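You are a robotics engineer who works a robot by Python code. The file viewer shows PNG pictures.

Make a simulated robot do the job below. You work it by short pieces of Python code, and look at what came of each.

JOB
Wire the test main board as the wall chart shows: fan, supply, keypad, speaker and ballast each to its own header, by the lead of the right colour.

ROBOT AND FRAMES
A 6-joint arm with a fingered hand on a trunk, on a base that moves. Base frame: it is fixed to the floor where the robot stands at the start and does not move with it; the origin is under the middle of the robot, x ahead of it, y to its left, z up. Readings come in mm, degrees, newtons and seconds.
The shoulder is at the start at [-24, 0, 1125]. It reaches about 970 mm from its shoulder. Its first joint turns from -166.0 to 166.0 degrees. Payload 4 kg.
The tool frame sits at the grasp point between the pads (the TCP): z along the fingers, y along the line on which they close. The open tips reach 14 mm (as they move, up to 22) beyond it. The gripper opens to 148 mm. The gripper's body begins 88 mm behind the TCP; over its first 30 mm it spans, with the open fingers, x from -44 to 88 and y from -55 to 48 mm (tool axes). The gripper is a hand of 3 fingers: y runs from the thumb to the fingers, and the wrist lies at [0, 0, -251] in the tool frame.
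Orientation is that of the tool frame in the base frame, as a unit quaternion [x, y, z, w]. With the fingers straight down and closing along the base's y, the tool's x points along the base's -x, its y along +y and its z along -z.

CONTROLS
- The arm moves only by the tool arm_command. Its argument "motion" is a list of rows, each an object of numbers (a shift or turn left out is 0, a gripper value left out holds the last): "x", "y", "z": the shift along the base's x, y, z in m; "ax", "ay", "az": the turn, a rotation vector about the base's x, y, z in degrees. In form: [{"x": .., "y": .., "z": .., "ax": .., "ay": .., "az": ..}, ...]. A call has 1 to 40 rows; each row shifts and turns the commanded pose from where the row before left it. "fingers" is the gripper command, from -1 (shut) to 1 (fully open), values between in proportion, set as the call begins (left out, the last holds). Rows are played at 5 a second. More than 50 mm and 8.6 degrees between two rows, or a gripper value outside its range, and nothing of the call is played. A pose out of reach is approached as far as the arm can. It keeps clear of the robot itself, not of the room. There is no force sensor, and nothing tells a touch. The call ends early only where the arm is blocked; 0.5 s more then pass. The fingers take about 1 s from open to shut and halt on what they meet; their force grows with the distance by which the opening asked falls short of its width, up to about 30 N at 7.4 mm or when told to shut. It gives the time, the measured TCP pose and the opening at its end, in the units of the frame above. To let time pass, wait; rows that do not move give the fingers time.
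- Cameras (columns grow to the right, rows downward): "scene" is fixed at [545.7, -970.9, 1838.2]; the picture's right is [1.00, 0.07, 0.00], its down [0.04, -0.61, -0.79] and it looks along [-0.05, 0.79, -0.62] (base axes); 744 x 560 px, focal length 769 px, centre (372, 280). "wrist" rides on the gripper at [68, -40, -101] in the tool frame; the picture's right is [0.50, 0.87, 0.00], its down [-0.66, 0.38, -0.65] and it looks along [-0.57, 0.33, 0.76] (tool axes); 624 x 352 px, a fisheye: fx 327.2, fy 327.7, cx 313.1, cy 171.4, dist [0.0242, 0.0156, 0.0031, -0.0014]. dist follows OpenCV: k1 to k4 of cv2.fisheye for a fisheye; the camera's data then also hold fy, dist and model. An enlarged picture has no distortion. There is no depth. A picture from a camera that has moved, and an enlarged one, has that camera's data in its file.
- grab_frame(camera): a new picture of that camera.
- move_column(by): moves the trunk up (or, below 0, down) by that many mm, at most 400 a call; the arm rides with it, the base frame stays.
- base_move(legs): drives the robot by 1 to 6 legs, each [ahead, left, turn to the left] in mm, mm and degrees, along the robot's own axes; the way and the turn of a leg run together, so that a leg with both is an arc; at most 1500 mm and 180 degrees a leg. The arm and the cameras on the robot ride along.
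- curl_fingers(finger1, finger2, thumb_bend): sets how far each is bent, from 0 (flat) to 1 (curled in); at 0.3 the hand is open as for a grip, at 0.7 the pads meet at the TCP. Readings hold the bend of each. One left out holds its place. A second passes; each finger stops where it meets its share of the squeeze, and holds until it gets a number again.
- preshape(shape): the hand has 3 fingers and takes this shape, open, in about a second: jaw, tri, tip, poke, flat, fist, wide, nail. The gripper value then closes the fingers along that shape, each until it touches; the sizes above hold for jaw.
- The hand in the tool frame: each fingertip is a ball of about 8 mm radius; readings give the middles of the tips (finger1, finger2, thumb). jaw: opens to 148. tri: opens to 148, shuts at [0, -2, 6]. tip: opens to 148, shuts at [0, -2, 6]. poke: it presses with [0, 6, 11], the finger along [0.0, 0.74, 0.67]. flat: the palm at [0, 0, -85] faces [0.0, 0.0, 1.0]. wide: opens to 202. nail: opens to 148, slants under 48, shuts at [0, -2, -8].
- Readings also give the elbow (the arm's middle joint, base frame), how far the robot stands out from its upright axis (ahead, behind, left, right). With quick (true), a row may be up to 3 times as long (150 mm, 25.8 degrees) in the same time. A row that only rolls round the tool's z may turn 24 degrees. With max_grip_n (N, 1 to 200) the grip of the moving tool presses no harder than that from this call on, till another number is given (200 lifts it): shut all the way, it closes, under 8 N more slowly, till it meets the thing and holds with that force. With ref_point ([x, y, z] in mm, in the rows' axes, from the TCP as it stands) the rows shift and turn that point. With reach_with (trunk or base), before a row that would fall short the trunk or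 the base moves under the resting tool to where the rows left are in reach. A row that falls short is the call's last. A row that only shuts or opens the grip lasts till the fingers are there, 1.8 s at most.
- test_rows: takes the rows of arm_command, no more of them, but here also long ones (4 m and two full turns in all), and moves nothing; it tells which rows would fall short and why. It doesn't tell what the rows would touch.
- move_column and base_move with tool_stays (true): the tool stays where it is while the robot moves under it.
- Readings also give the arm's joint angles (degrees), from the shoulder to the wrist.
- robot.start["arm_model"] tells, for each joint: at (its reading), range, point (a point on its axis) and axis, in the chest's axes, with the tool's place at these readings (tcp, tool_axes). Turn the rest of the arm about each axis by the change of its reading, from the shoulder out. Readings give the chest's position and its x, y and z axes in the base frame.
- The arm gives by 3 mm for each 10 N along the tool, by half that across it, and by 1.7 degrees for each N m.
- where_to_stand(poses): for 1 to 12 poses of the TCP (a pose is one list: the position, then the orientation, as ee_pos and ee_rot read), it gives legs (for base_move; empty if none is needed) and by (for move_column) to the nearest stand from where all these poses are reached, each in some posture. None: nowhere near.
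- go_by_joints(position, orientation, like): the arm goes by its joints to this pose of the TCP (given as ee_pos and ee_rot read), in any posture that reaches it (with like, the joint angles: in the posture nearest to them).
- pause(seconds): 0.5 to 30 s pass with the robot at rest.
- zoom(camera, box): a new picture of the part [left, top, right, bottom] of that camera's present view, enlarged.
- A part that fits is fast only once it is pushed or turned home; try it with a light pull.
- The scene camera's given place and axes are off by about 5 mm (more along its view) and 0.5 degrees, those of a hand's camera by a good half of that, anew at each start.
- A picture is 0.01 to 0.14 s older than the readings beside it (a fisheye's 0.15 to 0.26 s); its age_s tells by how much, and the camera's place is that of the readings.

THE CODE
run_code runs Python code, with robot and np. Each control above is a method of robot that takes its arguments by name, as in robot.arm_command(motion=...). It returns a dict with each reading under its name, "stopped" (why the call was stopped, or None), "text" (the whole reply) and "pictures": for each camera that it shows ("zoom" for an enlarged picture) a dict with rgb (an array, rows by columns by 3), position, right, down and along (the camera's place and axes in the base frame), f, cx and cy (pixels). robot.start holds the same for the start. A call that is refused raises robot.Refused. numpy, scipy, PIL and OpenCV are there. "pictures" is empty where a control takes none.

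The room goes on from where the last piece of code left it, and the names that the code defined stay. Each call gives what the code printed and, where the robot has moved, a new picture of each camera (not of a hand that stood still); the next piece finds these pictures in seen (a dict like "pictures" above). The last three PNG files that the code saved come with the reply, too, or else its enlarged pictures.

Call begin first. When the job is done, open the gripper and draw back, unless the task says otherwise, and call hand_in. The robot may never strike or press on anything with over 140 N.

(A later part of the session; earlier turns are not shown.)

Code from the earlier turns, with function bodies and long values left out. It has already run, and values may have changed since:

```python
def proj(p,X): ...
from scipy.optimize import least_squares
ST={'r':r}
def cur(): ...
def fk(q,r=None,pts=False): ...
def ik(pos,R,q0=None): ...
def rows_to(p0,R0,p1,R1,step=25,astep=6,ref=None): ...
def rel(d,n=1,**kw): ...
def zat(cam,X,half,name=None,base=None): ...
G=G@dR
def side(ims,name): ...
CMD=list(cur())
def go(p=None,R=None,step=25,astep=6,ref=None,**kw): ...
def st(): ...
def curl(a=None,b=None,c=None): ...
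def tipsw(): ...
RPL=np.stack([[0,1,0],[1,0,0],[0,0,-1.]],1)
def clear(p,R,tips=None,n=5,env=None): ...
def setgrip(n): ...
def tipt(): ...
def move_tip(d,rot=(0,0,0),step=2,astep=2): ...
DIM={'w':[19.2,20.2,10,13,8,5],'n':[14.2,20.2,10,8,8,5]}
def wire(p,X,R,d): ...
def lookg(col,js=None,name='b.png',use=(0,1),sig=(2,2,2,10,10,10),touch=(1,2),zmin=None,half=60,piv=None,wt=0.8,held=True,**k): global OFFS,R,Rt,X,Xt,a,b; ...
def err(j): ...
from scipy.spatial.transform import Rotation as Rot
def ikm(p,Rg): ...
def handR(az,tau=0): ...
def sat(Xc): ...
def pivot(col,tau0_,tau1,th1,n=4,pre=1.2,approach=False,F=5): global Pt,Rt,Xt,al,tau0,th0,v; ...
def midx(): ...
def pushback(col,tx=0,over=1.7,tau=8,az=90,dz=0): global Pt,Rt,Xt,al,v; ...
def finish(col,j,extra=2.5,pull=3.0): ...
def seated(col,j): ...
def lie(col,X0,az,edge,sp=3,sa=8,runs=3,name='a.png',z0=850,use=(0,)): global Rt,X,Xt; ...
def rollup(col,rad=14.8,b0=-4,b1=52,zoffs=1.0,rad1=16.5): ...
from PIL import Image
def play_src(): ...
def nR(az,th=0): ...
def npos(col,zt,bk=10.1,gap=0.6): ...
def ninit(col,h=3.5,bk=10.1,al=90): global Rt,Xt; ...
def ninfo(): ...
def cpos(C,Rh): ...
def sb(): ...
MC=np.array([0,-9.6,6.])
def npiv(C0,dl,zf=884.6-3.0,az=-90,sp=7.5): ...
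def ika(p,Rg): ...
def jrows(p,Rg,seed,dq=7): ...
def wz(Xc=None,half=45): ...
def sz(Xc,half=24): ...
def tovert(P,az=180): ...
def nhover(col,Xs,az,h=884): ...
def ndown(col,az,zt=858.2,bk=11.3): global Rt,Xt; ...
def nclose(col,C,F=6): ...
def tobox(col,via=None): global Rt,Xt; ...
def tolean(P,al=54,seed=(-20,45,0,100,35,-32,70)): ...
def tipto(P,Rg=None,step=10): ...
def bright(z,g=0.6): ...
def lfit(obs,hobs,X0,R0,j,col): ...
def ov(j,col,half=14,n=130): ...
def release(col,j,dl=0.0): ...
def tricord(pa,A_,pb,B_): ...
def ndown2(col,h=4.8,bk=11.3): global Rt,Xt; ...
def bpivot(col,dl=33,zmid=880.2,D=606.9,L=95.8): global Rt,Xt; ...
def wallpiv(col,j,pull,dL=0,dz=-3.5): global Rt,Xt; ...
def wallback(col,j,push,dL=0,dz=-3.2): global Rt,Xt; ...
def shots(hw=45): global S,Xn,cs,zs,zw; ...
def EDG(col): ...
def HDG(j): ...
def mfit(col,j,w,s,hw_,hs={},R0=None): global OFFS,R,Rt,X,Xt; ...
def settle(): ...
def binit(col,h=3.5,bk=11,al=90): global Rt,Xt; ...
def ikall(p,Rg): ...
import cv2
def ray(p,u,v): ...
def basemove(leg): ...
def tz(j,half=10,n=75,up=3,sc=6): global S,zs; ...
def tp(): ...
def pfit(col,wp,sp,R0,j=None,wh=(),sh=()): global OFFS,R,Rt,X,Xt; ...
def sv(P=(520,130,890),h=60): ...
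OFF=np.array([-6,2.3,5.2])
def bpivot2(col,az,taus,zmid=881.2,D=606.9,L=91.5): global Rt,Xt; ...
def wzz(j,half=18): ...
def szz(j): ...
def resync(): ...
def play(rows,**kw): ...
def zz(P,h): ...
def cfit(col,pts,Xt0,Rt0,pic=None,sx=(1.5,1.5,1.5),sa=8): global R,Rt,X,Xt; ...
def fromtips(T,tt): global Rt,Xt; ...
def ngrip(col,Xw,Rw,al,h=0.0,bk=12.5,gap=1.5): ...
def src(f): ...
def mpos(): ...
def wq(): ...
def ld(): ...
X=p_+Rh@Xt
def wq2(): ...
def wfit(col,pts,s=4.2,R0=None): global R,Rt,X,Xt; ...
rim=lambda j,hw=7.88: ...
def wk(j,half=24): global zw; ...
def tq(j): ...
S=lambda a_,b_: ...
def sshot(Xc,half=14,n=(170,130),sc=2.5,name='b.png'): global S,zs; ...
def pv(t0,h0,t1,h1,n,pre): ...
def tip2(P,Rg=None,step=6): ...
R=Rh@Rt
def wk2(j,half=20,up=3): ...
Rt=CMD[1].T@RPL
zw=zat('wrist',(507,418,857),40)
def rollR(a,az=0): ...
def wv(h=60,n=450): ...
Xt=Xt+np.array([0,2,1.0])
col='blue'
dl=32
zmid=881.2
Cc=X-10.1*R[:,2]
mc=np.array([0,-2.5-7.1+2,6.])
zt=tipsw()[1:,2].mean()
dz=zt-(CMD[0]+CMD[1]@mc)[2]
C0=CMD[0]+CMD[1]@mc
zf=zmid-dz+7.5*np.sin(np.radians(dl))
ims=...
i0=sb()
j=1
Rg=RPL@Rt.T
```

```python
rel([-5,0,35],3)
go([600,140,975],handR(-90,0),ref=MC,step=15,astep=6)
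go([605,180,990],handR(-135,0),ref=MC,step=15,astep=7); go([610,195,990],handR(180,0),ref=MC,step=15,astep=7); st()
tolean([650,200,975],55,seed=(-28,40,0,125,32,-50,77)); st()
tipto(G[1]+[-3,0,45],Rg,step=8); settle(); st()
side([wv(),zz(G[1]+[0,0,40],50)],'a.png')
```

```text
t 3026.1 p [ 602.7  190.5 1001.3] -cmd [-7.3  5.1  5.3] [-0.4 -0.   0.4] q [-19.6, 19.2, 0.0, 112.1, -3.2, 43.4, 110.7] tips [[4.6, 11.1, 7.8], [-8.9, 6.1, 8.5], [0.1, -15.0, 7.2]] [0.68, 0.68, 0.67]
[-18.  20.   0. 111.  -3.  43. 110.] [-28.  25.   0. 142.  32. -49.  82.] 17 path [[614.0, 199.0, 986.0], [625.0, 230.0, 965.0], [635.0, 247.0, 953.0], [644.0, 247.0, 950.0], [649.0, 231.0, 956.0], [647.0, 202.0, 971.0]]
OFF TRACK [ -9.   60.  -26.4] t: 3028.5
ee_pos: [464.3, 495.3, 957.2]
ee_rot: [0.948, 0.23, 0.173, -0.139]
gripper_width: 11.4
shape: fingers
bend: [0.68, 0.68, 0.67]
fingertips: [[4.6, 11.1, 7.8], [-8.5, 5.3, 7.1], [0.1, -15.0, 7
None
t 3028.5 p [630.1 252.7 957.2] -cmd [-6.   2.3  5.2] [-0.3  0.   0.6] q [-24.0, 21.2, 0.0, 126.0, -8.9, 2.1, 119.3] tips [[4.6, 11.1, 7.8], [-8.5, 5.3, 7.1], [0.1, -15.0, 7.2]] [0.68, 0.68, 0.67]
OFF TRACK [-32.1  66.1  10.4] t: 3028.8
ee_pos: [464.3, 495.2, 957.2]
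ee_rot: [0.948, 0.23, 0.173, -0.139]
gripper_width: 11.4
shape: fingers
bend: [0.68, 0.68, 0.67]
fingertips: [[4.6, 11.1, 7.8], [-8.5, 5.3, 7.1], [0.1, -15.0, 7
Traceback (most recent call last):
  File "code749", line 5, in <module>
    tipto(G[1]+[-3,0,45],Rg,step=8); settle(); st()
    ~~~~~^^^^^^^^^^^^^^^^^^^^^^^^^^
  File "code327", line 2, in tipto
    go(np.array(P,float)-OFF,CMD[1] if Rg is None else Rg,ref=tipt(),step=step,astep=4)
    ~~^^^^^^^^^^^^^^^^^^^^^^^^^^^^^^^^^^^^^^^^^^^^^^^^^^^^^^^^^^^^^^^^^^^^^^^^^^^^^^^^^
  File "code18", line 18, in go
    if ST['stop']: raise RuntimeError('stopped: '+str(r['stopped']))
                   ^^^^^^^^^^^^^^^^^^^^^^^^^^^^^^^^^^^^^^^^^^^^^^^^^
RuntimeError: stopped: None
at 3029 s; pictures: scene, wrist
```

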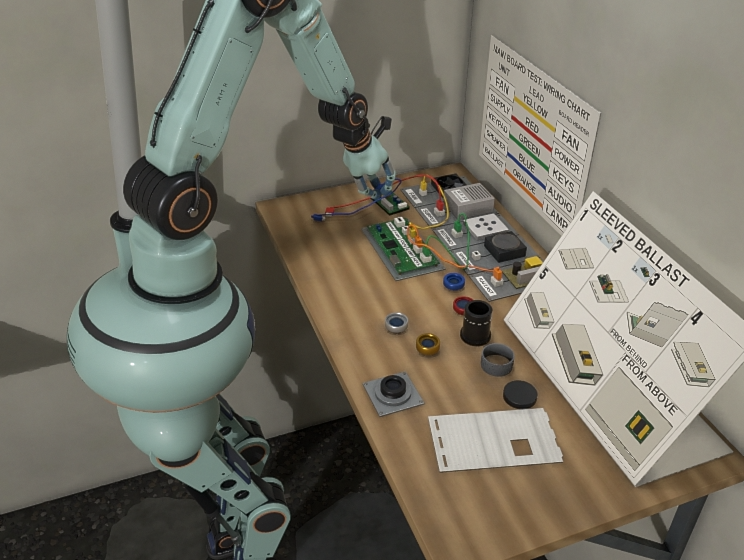

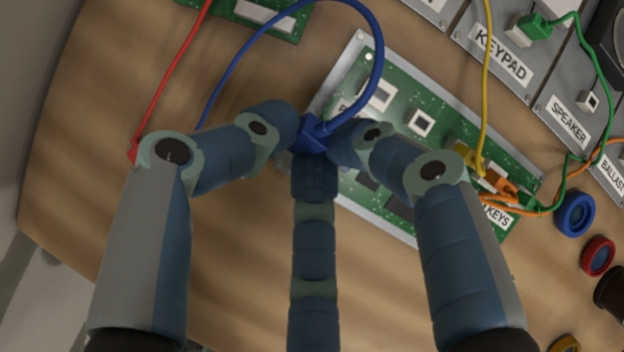

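```python
print(ST['r']['text']); st(); print(ik(CMD[0],CMD[1]))
print(robot.start['arm_model'])
```

```text
t: 3028.8
ee_pos: [464.3, 495.2, 957.2]
ee_rot: [0.948, 0.23, 0.173, -0.139]
gripper_width: 11.4
shape: fingers
bend: [0.68, 0.68, 0.67]
fingertips: [[4.6, 11.1, 7.8], [-8.5, 5.3, 7.1], [0.1, -15.0, 7.2]]
joint angles: [-24.0, 21.1, 0.0, 126.0, -8.8, 2.1, 119.3]
elbow: [280.2, 255.0, 1470.5]
out of reach, approached as far as the arm can: row 1 (row 1: the arm can't take that pose from this posture; short by 6.0 mm and 3.0 degrees)
joints allow a turn about the tool's z of: [60.0, -340.0]
trunk travel left (down, up): [-300.0, 17.0]
robot x, y, heading: [147.3, 120.8, 24.8]
stands out: [479.0, 260.0, 337.0, 260.0]
chest position: [108.2, 104.1, 1155.0]
chest axes: [[0.906, 0.4117, -0.0988], [-0.4137, 0.9104, 0.0], [0.0899, 0.0408, 0.9951]]
t 3028.8 p [630.1 252.6 957.2] -cmd [-6.   2.3  5.2] [-0.3  0.   0.6] q [-24.0, 21.1, 0.0, 126.0, -8.8, 2.1, 119.3] tips [[4.6, 11.1, 7.8], [-8.5, 5.3, 7.1], [0.1, -15.0, 7.2]] [0.68, 0.68, 0.67]
(array([-23.3,  22.1,   0. , 125.4,   2. ,   1.6, 108.5]), np.True_)
{'at': [5.41, -8.79, 0.0, 109.67, 0.75, 71.56, -95.6], 'range': [[-164.0, 164.0], [-84.0, 118.0], [0.0, 0.0], [2.0, 147.0], [-164.0, 164.0], [-115.0, 115.0], [-172.0, 172.0]], 'point': [[30.0, 0.0, -167.5], [30.0, 0.0, 0.0], [12.9, 1.6, 111.0], [10.4, 1.9, 375.8], [125.7, -9.1, 392.3], [355.5, -30.8, 347.9], [364.7, -30.8, 278.6]], 'axis': [[0.0, 0.0, -1.0], [0.0942, 0.9956, 0.0], [0.0, 0.0, 0.0], [0.0942, 0.9956, 0.0], [0.9777, -0.0925, -0.1887], [0.0967, 0.9952, 0.0129], [0.1323, 0.0, -0.9912]], 'slides': [False, False, False, False, False, False, False], 'tcp': [388.6, -30.8, 99.5], 'tool_axes': [[-0.9912, 0.0, -0.1323], [0.0, 1.0, 0.0], [0.1323, 0.0, -0.9912]]}
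at 3029 s; pictures: none, as the robot has not moved
```

```python
q0=np.array(ST['r']['joint angles']); p0,R0=fk(q0); print(p0,CMD[0],np.degrees(Rot.from_matrix(R0@CMD[1].T).as_rotvec()))
def f_(v):
    q=q0.copy(); q[1],q[3],q[5]=v[0],v[1],-24; return fk(q)[0]-(p0+[5,0,15])
s_=least_squares(f_,[q0[1],q0[3]]); q1=q0.copy(); q1[1],q1[3],q1[5]=s_.x[0],s_.x[1],-24; print(q1,fk(q1)[0])
rows=[]; pc,Rc=CMD[0].copy(),CMD[1].copy()
for s in (0.25,0.5,0.75,1):
    p1,R1=fk(q0+(q1-q0)*s); rows+=rows_to(pc,Rc,p1,R1,step=45,astep=8.5); pc,Rc=p1,R1; print(p1)
print(len(rows)); print(robot.test_rows(motion=rows)['text'])
```

```text
[631.  253.4 956.8] [636.1 250.3 952. ] [-0.3 -0.1  0.6]
[-24.   20.3   0.  136.3  -8.8 -24.  119.3] [628.7 270.2 972.5]
[631.7 258.4 958.2]
[631.6 262.9 961.4]
[630.6 266.9 966.2]
[628.7 270.2 972.5]
4
would fall short: row 1, 2, 3, 4 (row 1: the arm can't take that pose from this posture; short by 9.0 mm and 3.0 degrees; another posture of the arm reaches the last pose; with reach_with the robot looks for a place from which the rows are in reach)
fingertips at the last pose, as now bent (base frame): [[464.0, 508.0, 972.0], [450.0, 509.0, 965.0], [445.0, 527.0, 978.0]]
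at 3029 s; pictures: scene, wrist
```

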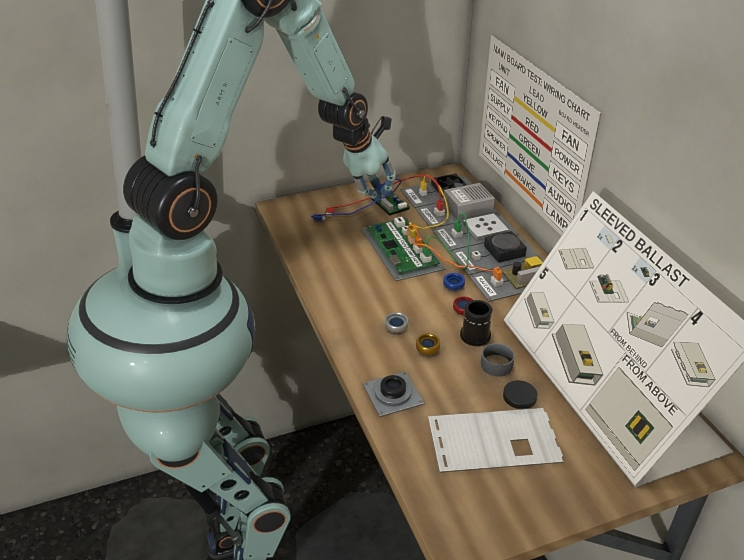

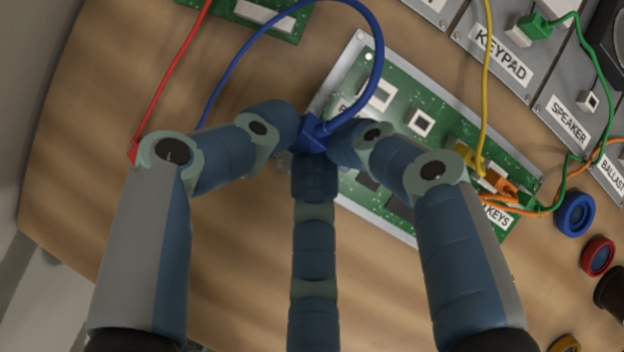

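```python
def jr(qa,qb,n):
    rows=[]; pc,Rc=fk(qa)
    for s in np.linspace(0,1,n+1)[1:]:
        p1,R1=fk(qa+(qb-qa)*s); rows+=rows_to(pc,Rc,p1,R1,step=48,astep=8.5); pc,Rc=p1,R1
    return rows
for n in (2,3,4,8):
    print(n,robot.test_rows(motion=jr(q0,q1,n))['text'][:200])
qq=q0.copy(); qq[5]=-14; print(robot.test_rows(motion=jr(q0,qq,2))['text'][:200])
qq=q0.copy(); qq[5]=18; print(robot.test_rows(motion=jr(q0,qq,2))['text'][:200])
```

```text
2 every row is in reach
fingertips at the last pose, as now bent (base frame): [[469.0, 507.0, 967.0], [456.0, 508.0, 960.0], [451.0, 526.0, 973.0]]
3 every row is in reach
fingertips at the last pose, as now bent (base frame): [[469.0, 507.0, 967.0], [456.0, 508.0, 960.0], [451.0, 526.0, 973.0]]
4 every row is in reach
fingertips at the last pose, as now bent (base frame): [[469.0, 507.0, 967.0], [456.0, 508.0, 960.0], [452.0, 526.0, 973.0]]
8 every row is in reach
fingertips at the last pose, as now bent (base frame): [[469.0, 507.0, 967.0], [456.0, 508.0, 960.0], [452.0, 526.0, 973.0]]
would fall short: row 1, 2 (row 1: the arm can't take that pose from this posture; short by 29.0 mm and 7.0 degrees; another posture of the arm reaches the last pose; with reach_with the robot looks f
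every row is in reach
fingertips at the last pose, as now bent (base frame): [[440.0, 434.0, 929.0], [425.0, 433.0, 927.0], [424.0, 455.0, 930.0]]
at 3029 s; pictures: scene, wrist
```

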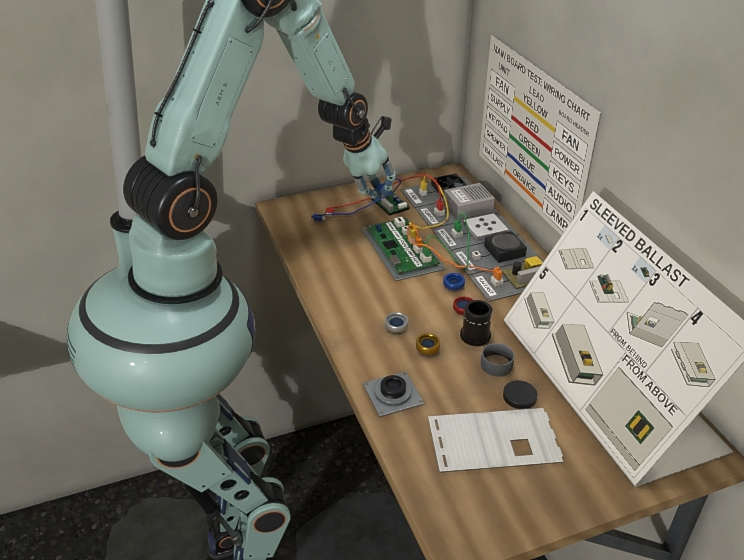

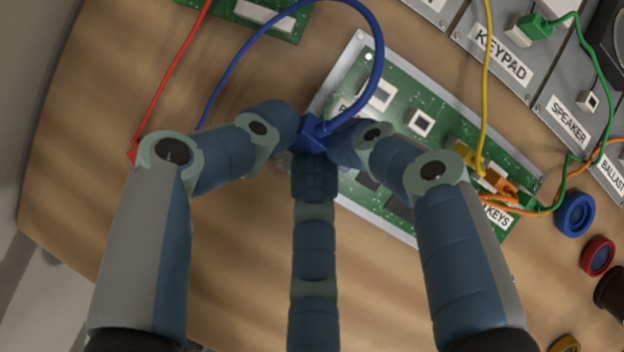

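```python
r=play(jr(q0,q1,6)); print(r['stopped']); settle(); st()
def tgo(P,Rg,ref,step=8,astep=4):
    rf=np.array(ref,float); rows=rows_to(CMD[0],CMD[1],np.array(P,float)-Rg@rf,Rg,step,astep,rf)
    t=robot.test_rows(motion=rows[:40])['text']
    if not t.startswith('every'): print(t[:400]); return False
    play(rows); return not ST['stop']
ok=tgo(G[1]+[-12,8,62]-OFF,Rg,tipt()); print(ok); settle(); st()
```

```text
None
t 3030.9 p [628.8 269.1 973.7] -cmd [-5.   1.9  6. ] [-0.5 -0.4 -0. ] q [-24.2, 20.2, 0.0, 136.3, -7.1, -23.9, 118.1] tips [[4.6, 11.1, 7.8], [-8.5, 5.3, 7.1], [0.1, -15.0, 7.2]] [0.68, 0.68, 0.67]
True
t 3034.3 p [654.5 193.8 963.9] -cmd [-4.6  1.7  5.3] [-0.7 -0.  -0.2] q [-31.3, 30.4, 0.0, 139.7, 38.2, -56.0, 71.0] tips [[4.6, 11.1, 7.8], [-8.5, 5.3, 7.1], [0.1, -15.0, 7.2]] [0.68, 0.68, 0.67]
at 3034 s; pictures: scene, wrist
```

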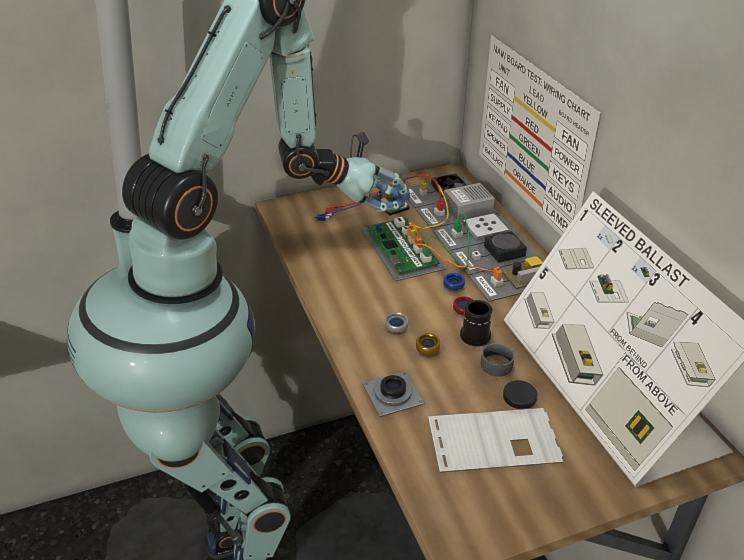

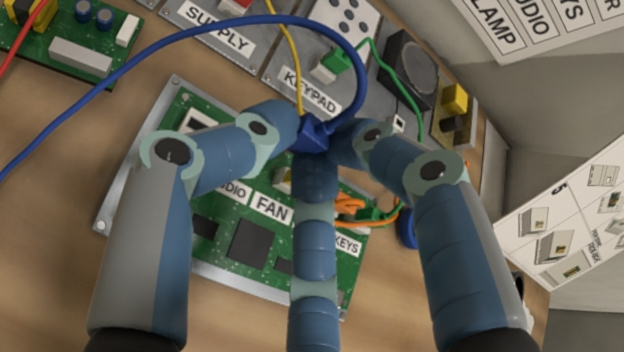

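```python
O3=cur()[0]-CMD[0]
tip2(G[1]+[0,2,28],Rg); tip2(G[1]+[0,0,11],Rg,step=4); settle(); st()
p_,R_=cur(); X=p_+R_@Xt; R=R_@Rt; Xn=X.copy(); print(err(1))
im=wk(1,half=30); sshot(G[1]+[0,0,14]); side([zw['rgb'],wire(zw,X,R,DIM['n'])],'a.png')
```

```text
t 3038.0 p [664.3 187.1 912.6] -cmd [-5.5  2.4  5.1] [-0.7 -0.  -0.2] q [-28.6, 40.0, 0.0, 136.4, 33.2, -61.0, 75.6] tips [[4.6, 11.1, 7.8], [-8.5, 5.3, 7.1], [0.1, -15.0, 7.2]] [0.68, 0.68, 0.67]
(array([-0.8,  0.3, 10.8]), array([-0.7, -0. , -0.2]))
at 3038 s; pictures: scene, wrist, b.png, a.png
```

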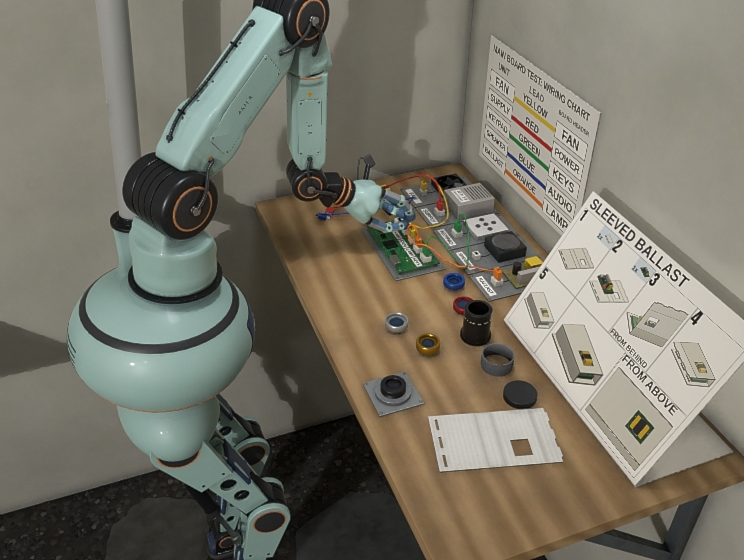

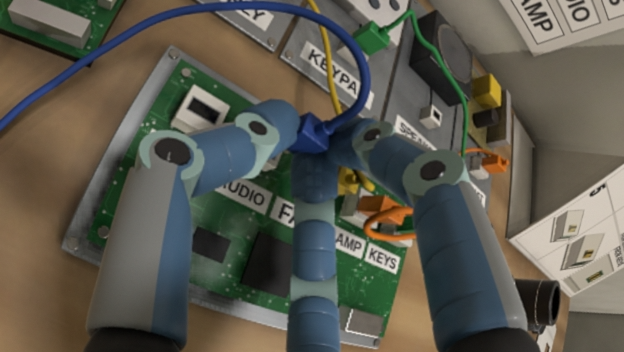

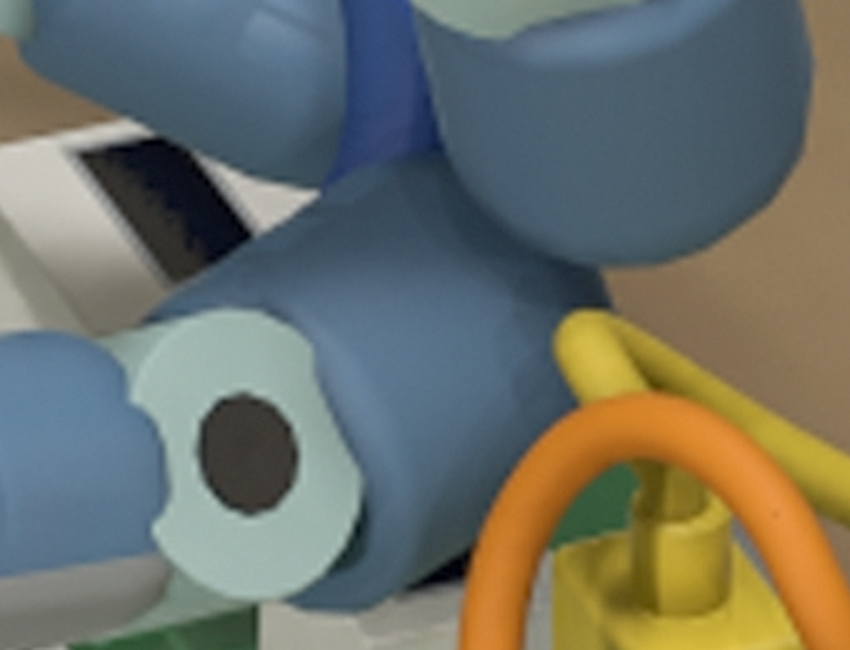

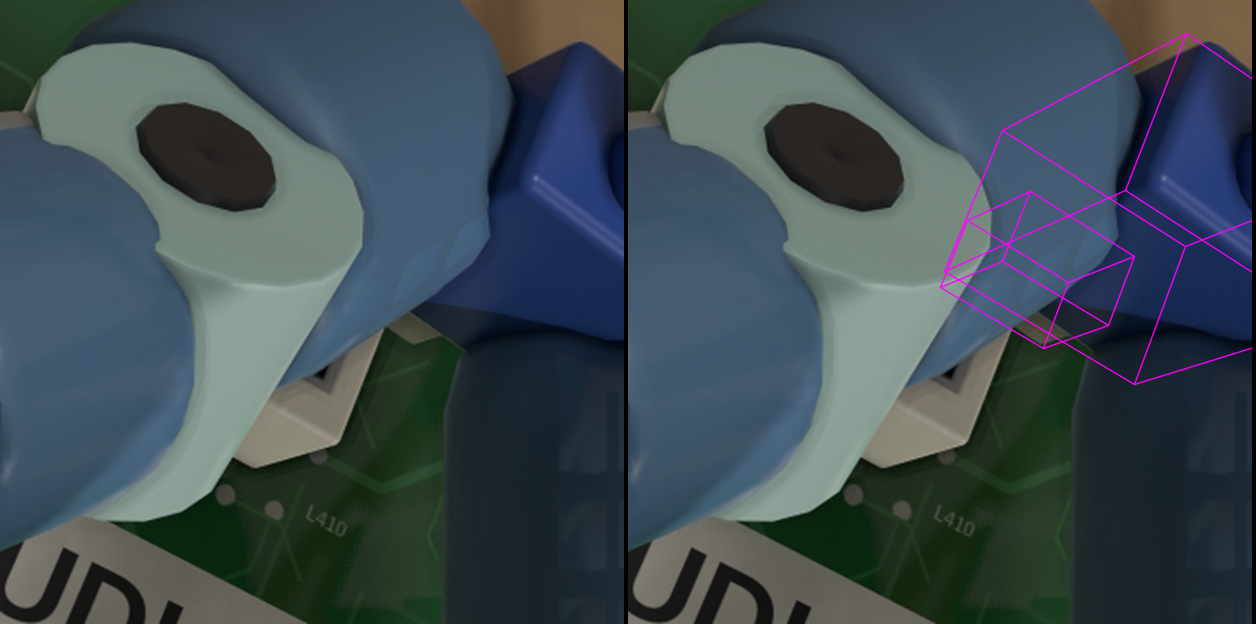

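```python
zw=zat('wrist',X-6*R[:,2],42); im=np.array(Image.fromarray(bright(zw,0.6)).resize((1248,1248),Image.BICUBIC)); Image.fromarray(im[200:1000,100:1200]).save('a.png')
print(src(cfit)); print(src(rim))
for P in ([7.1,5,-20.2],[7.1,-5,-20.2],[-7.1,-5,-20.2],[-7.1,5,-20.2],[-4,-2.5,8],[-7.1,-5,0]): print(P,proj(zw,X+R@np.array(P))[0]*2-[100,200])
```

```text
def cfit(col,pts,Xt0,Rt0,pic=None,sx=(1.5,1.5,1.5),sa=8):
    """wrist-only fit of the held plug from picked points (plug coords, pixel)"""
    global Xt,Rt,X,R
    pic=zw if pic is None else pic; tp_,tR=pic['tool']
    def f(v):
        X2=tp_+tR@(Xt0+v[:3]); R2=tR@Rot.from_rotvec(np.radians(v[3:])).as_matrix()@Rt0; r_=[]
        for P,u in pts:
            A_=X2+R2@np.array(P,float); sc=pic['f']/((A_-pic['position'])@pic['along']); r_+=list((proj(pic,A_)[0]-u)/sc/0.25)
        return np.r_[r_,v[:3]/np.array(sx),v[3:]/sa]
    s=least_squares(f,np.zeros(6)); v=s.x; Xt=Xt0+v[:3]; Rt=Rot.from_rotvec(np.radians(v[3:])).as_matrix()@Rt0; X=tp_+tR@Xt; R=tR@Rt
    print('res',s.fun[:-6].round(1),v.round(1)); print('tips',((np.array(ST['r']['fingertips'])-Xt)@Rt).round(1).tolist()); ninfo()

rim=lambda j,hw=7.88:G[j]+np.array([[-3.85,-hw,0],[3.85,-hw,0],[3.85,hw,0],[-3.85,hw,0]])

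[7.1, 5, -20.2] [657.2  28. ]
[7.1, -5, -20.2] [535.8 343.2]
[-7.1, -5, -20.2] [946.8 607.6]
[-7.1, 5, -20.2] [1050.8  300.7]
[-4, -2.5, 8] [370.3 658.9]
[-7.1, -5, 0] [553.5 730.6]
at 3038 s; pictures: a.png
```

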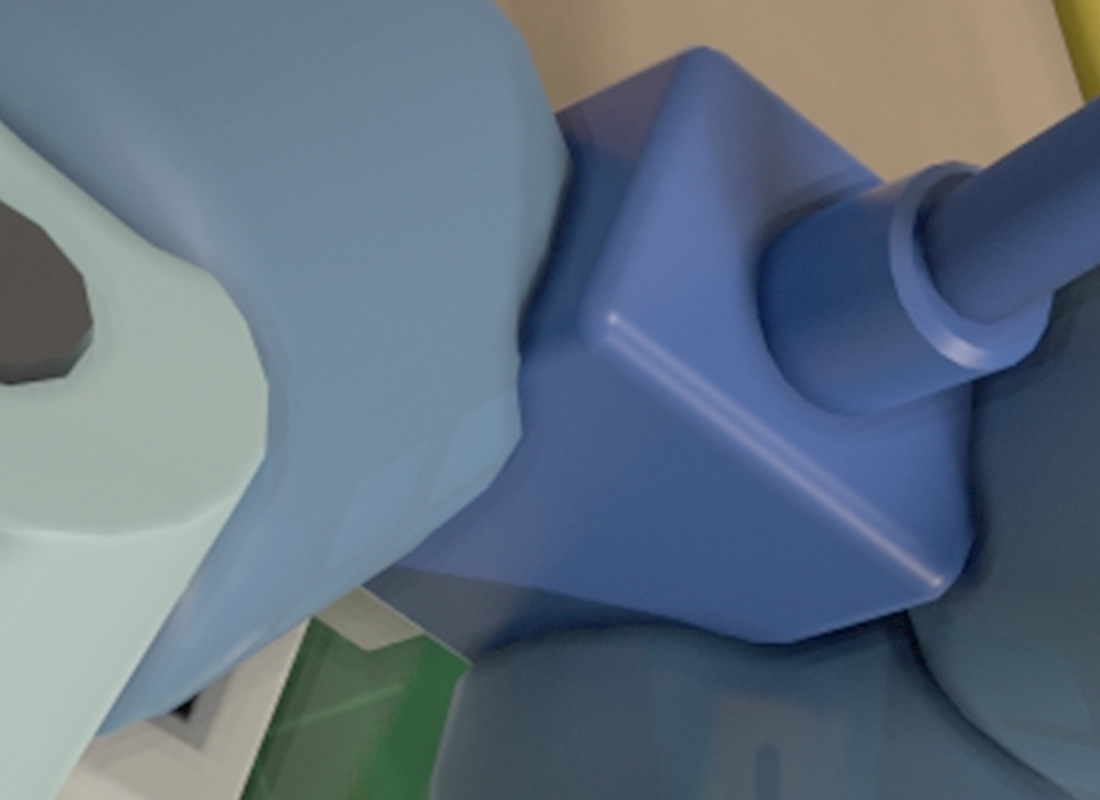

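```python
W2=lambda u,v:((u+100)/2,(v+200)/2)
print([(proj(zw,P)[0]*2-[100,200]).round() for P in rim(1,5.38)])
pfit('blue',[([7.1,5,-20.2],W2(700,22)),([7.1,-5,-20.2],W2(578,330)),([-7.1,-5,-20.2],W2(968,608)),([-4,-2.5,8],W2(368,653))],[],R.copy(),j=1,wh=[([-3.85,-5.38,0],W2(203,750))])
im=wire(zw,X,R,DIM['n']); Image.fromarray(im).resize((900,900)).save('a.png')
```

```text
[array([244., 749.]), array([321., 556.]), array([ 63., 400.]), array([-20., 597.])]
res [ 0.   0.1 -0.1 -0.   0.1 -0.  -0.  -0.   0.2 -0. ] cam [ 0.5 -1.1  0.7  0.   0.   0. ]
X [672.5 190.2 896.7] tips [[-14.8, 2.4, -19.0], [-11.9, -5.3, -7.3], [9.8, -2.1, -10.1]] alpha 58.4
err (array([-0.1, -0.8, 11.3]), array([ 1.2,  0.8, -1.6]))
at 3038 s; pictures: a.png
```

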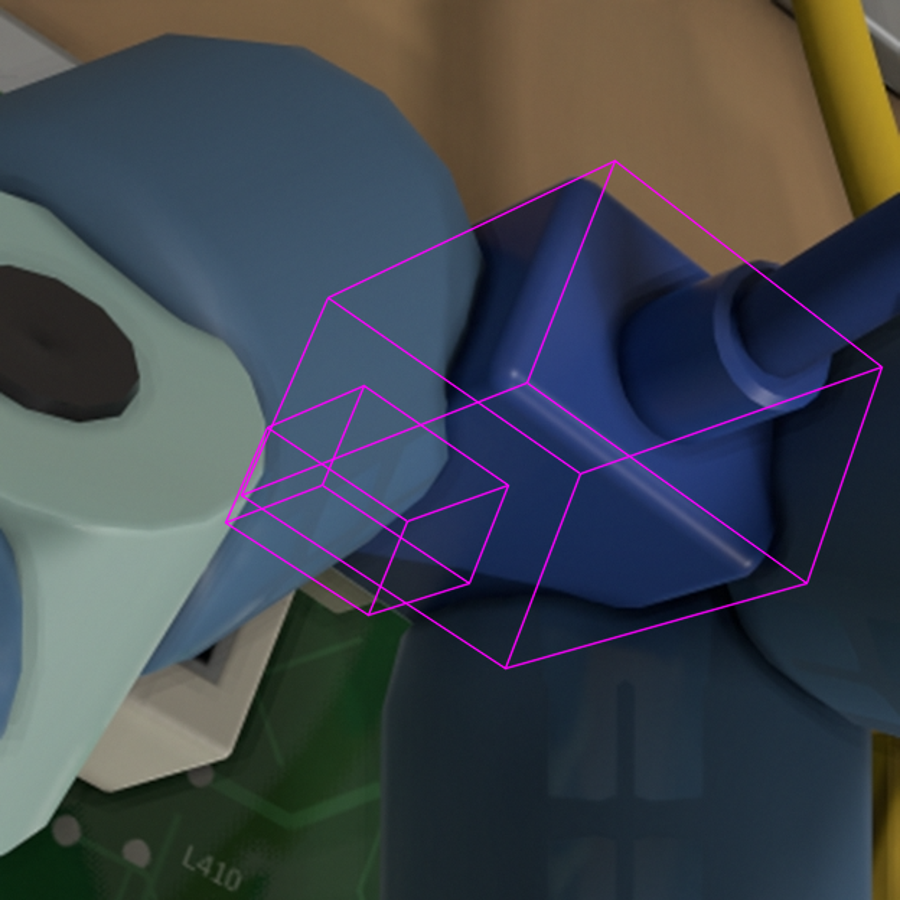

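```python
move_tip([0.1,0.8,-5],rot=(-1.0,-0.6,1.4)); settle(); i0=wk(1); ld()
move_tip([0,0,-3.5]); settle(); i1=wk(1); ld(); p_,R_=cur(); print(p_+R_@tipt()-G[1])
side([i0,i1],'a.png')
```

```text
[-4.6  1.6  5. ] [[675.0, 177.2, 909.5], [667.3, 180.1, 897.8], [670.4, 201.8, 900.9]] [[4.6, 11.1, 7.8], [-8.5, 5.3, 7.1], [0.1, -15.0, 7.2]]
[-4.9  1.6  4.4] [[674.7, 177.1, 905.4], [667.0, 180.1, 893.7], [670.0, 201.7, 896.8]] [[4.6, 11.1, 7.8], [-8.5, 5.3, 7.1], [0.1, -15.0, 7.2]]
[-0.3  1.   1.1]
at 3041 s; pictures: scene, wrist, a.png
```

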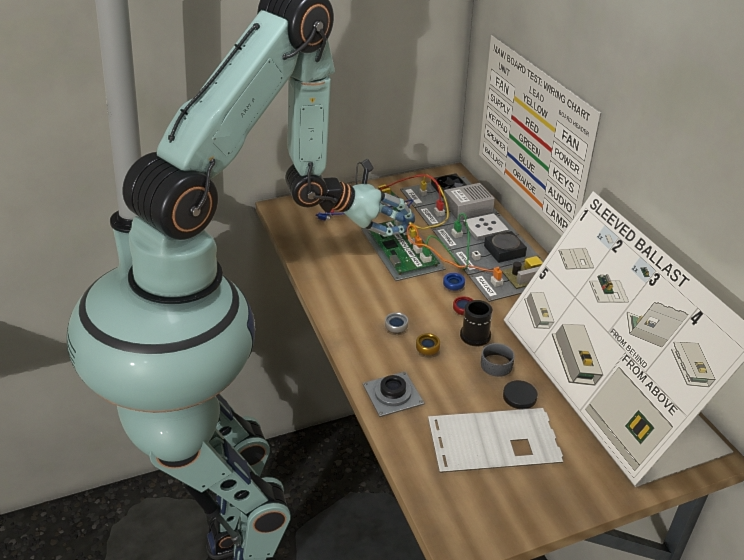

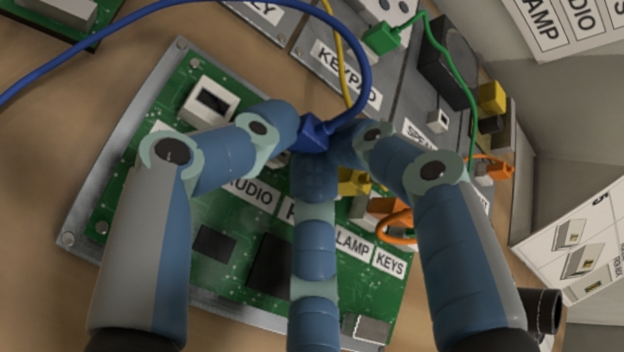

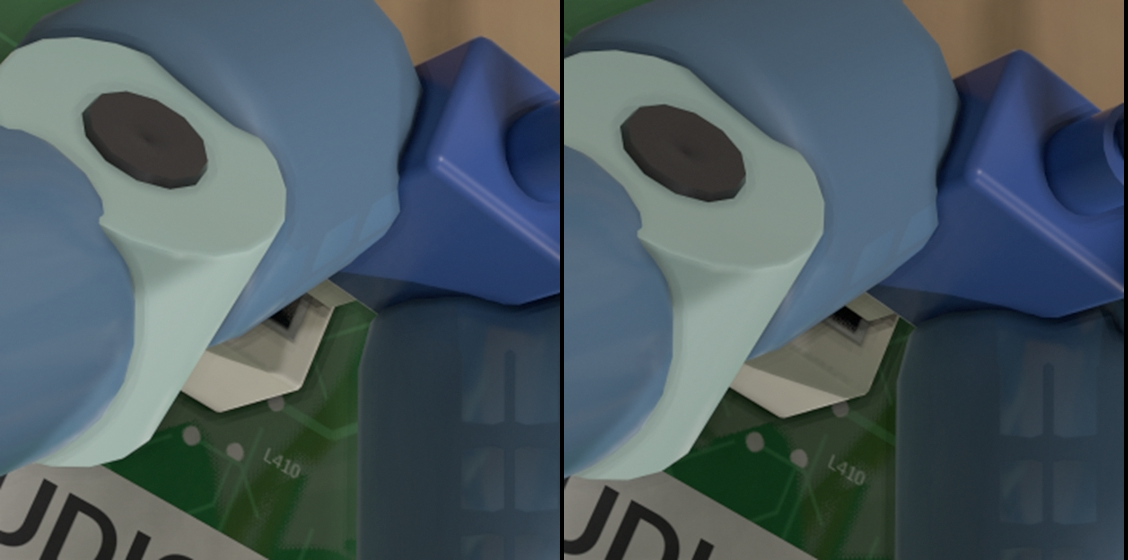

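```python
ims=[]
for k in range(3):
    move_tip([0,0,-1.6]); settle(); ims.append(cv2.resize(wk(1,16),(440,440))); ld(); p_,R_=cur(); print((p_+R_@tipt()-G[1]).round(1))
side(ims,'a.png')
```

```text
[-4.5  2.2  4.7] [[675.1, 177.7, 904.1], [667.4, 180.7, 892.4], [670.4, 202.3, 895.5]] [[4.6, 11.1, 7.8], [-8.5, 5.3, 7.1], [0.1, -15.0, 7.2]]
[ 0.   1.6 -0.2]
[-5.9  2.6  4.4] [[673.7, 178.1, 902.2], [666.0, 181.1, 890.5], [669.1, 202.7, 893.6]] [[4.6, 11.1, 7.8], [-8.5, 5.3, 7.1], [0.1, -15.0, 7.2]]
[-1.3  2.  -2.1]
[-5.4  1.7  6.9] [[674.2, 177.3, 903.1], [666.5, 180.2, 891.4], [669.5, 201.9, 894.5]] [[4.6, 11.1, 7.8], [-8.5, 5.3, 7.1], [0.1, -15.0, 7.2]]
[-0.8  1.2 -1.2]
at 3044 s; pictures: scene, wrist, a.png
```

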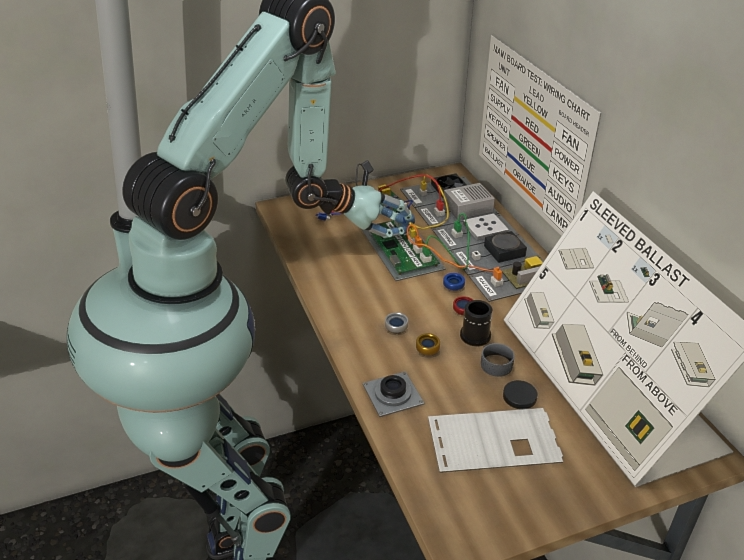

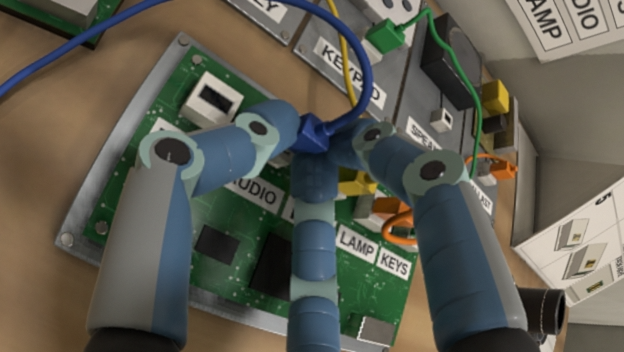

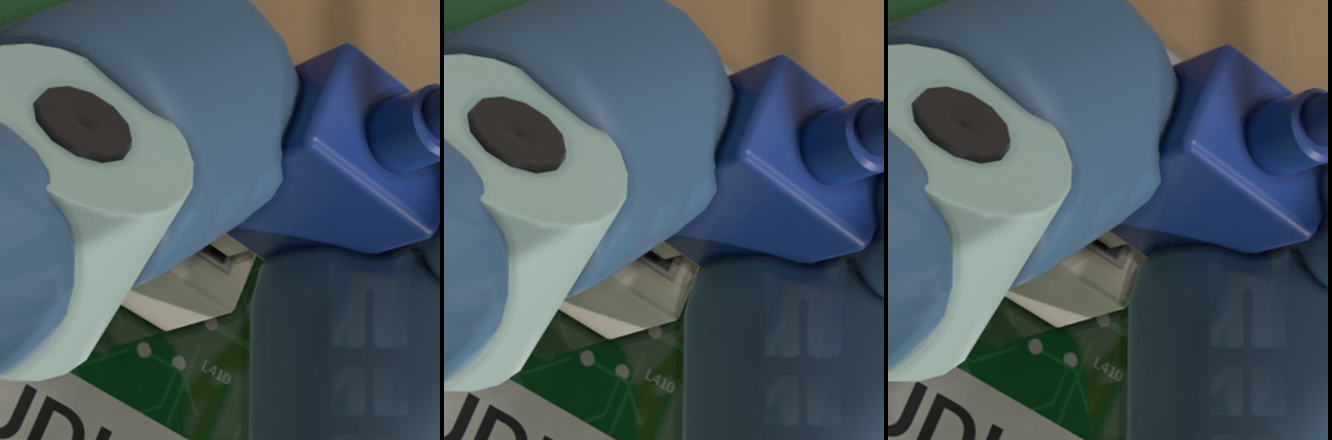

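```python
def wc(j,n=90,sc=3,g=0.6):
    global zw
    zw=zat('wrist',G[j]+[-2,-3,1],26); u,v=proj(zw,G[j]+[-2,-3,1])[0].astype(int)
    return np.array(Image.fromarray(bright(zw,g)[v-n:v+n,u-n:u+n]).resize((2*n*sc,2*n*sc),Image.BICUBIC))
i0=wc(1); move_tip([0,0,-1.3]); settle(); ld(); i1=wc(1); side([i0,i1],'a.png')
```

```text
[-5.5  1.7  4.6] [[674.1, 177.3, 899.5], [667.5, 179.5, 886.7], [669.4, 201.9, 890.9]] [[4.6, 11.1, 7.8], [-9.0, 5.9, 8.7], [0.1, -15.0, 7.2]]
at 3045 s; pictures: scene, wrist, a.png
```

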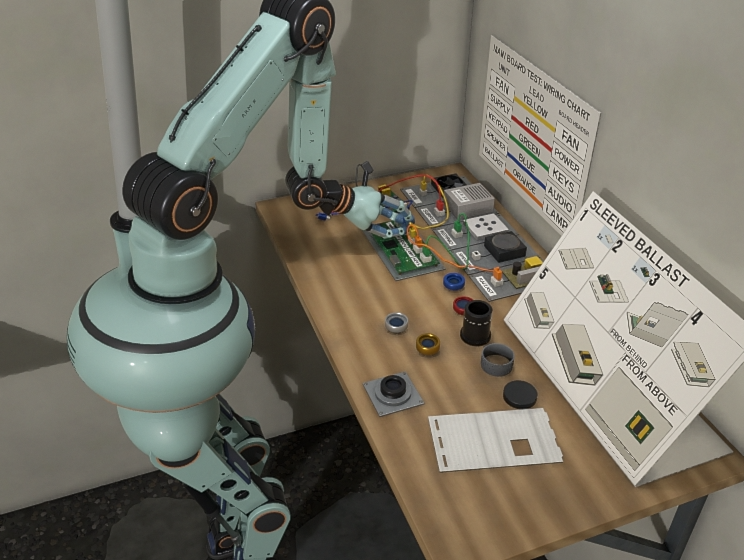

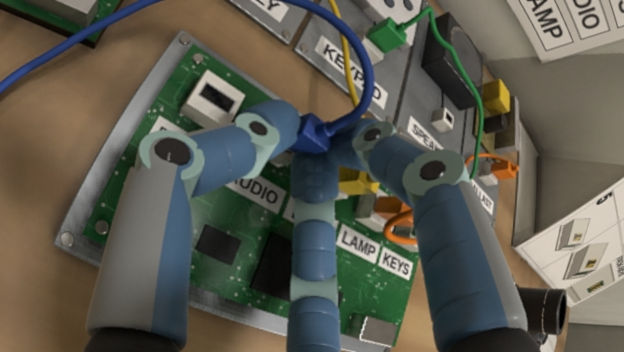

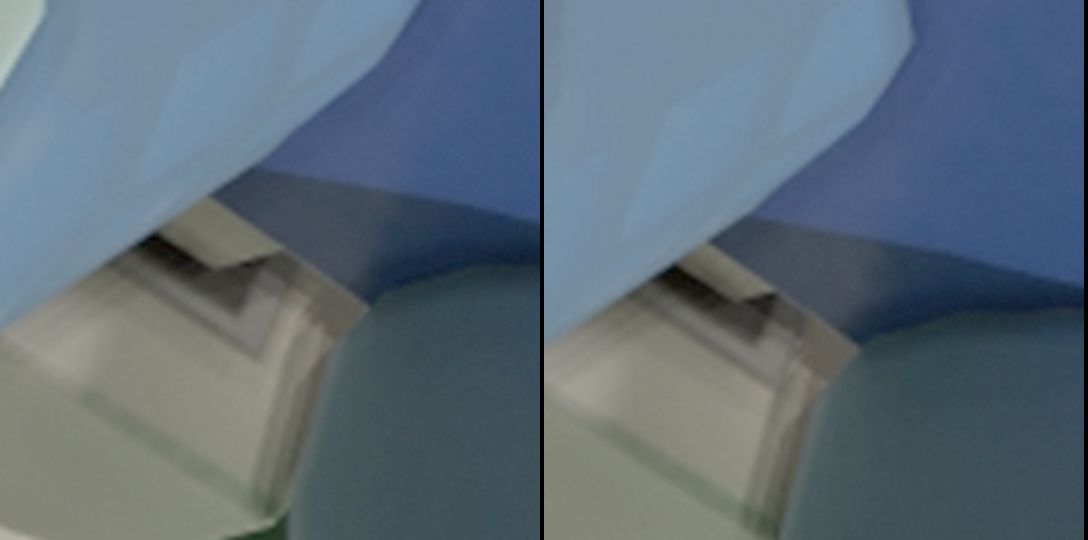

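```python
p_,R_=cur(); X=p_+R_@Xt; R=R_@Rt; Xn=X.copy()
zw=zat('wrist',X-6*R[:,2],42); im=np.array(Image.fromarray(bright(zw,0.6)).resize((1248,1248),Image.BICUBIC)); Image.fromarray(im[200:1100,100:1200]).save('a.png')
for P in ([7.1,5,-20.2],[7.1,-5,-20.2],[-7.1,-5,-20.2],[-7.1,5,-20.2],[-4,-2.5,8],[-7.1,-5,0]): print(P,proj(zw,X+R@np.array(P))[0]*2-[100,200])
print([(proj(zw,P)[0]*2-[100,200]).round() for P in rim(1,5.38)], zw['f'])
sshot(G[1]+[0,0,10])
```

```text
[7.1, 5, -20.2] [685.6  23. ]
[7.1, -5, -20.2] [562.2 328.7]
[-7.1, -5, -20.2] [954.1 604.5]
[-7.1, 5, -20.2] [1059.9  306.4]
[-4, -2.5, 8] [358.9 648.8]
[-7.1, -5, 0] [544.8 722.7]
[array([496., 675.]), array([578., 472.]), array([315., 292.]), array([225., 498.])] 2327.8
at 3045 s; pictures: a.png, b.png
```

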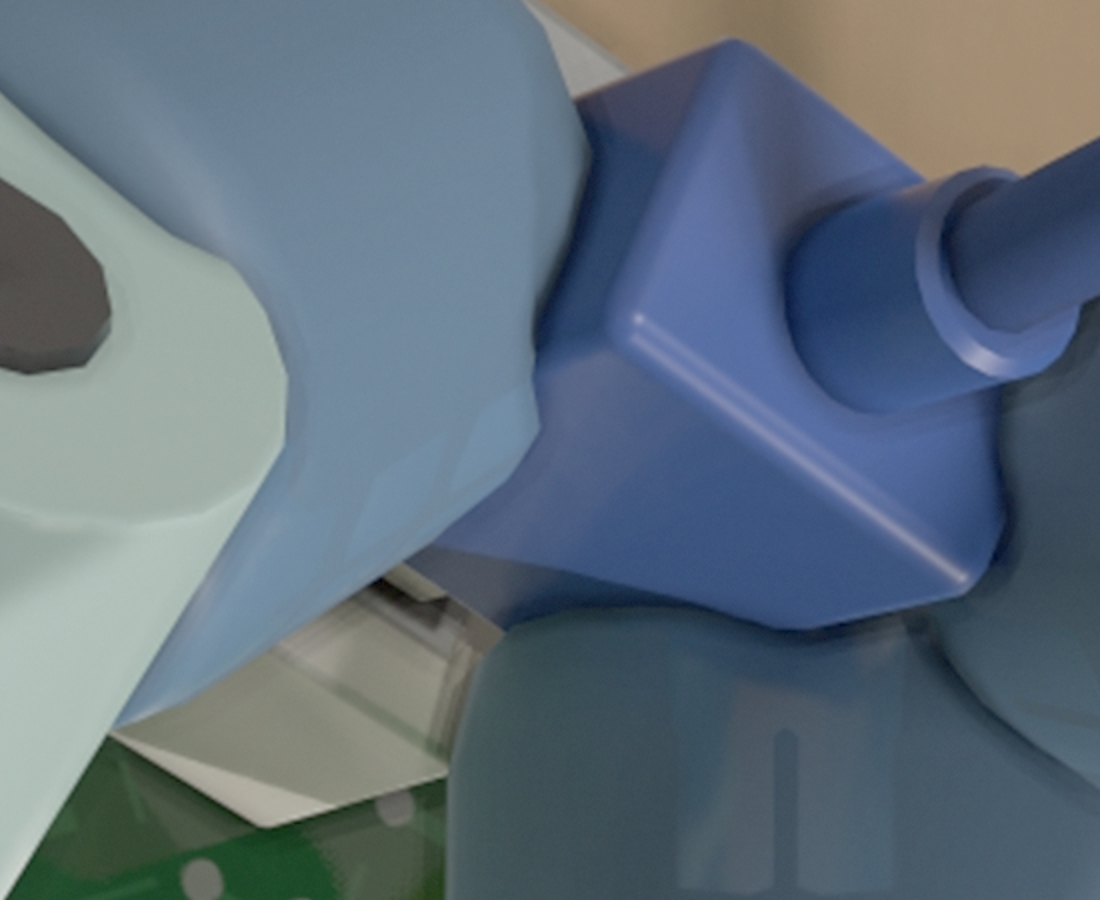

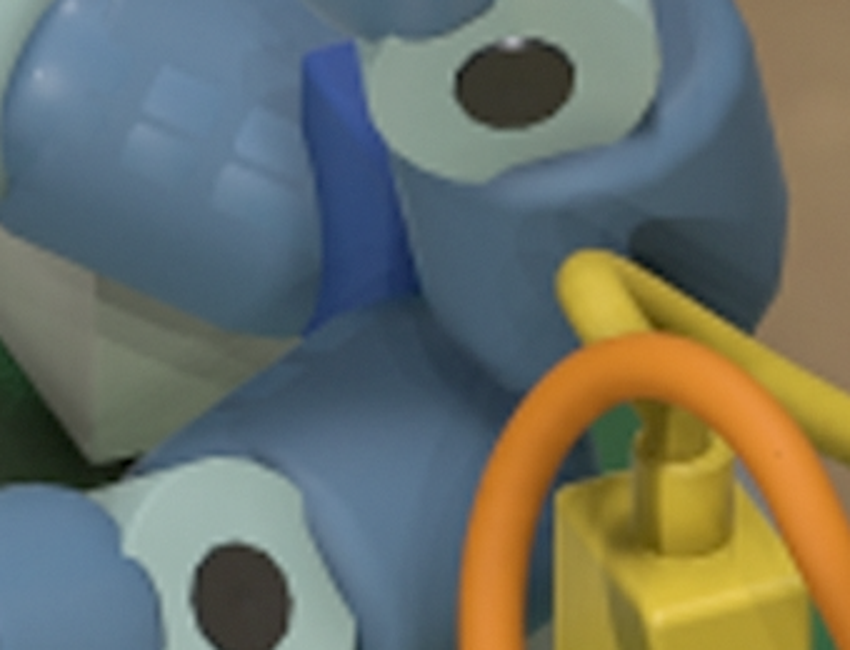

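```python
move_tip([0,0,8],step=3); settle(); ld()
Xt0,Rt0=Xt.copy(),Rt.copy()
lookg('blue',sig=(1.2,1.2,1.5,4,4,4),runs=3,use=(0,)); ninfo(); print(err(1))
import inspect; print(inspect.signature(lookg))
```

```text
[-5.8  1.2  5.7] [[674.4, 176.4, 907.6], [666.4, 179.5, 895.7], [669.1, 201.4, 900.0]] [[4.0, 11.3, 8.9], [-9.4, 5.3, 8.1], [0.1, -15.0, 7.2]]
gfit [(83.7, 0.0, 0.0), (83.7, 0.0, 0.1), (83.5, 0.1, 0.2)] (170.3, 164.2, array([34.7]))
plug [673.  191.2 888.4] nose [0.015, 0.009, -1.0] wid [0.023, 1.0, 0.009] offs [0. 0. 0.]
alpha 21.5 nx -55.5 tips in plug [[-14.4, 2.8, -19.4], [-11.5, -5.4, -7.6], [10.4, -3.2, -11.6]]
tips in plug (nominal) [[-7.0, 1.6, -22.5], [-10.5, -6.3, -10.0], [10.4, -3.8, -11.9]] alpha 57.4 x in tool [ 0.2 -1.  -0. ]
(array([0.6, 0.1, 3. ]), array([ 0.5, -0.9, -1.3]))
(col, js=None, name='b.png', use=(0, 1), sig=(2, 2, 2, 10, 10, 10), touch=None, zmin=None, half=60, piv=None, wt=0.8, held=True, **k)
at 3046 s; pictures: scene, wrist, b.png
```

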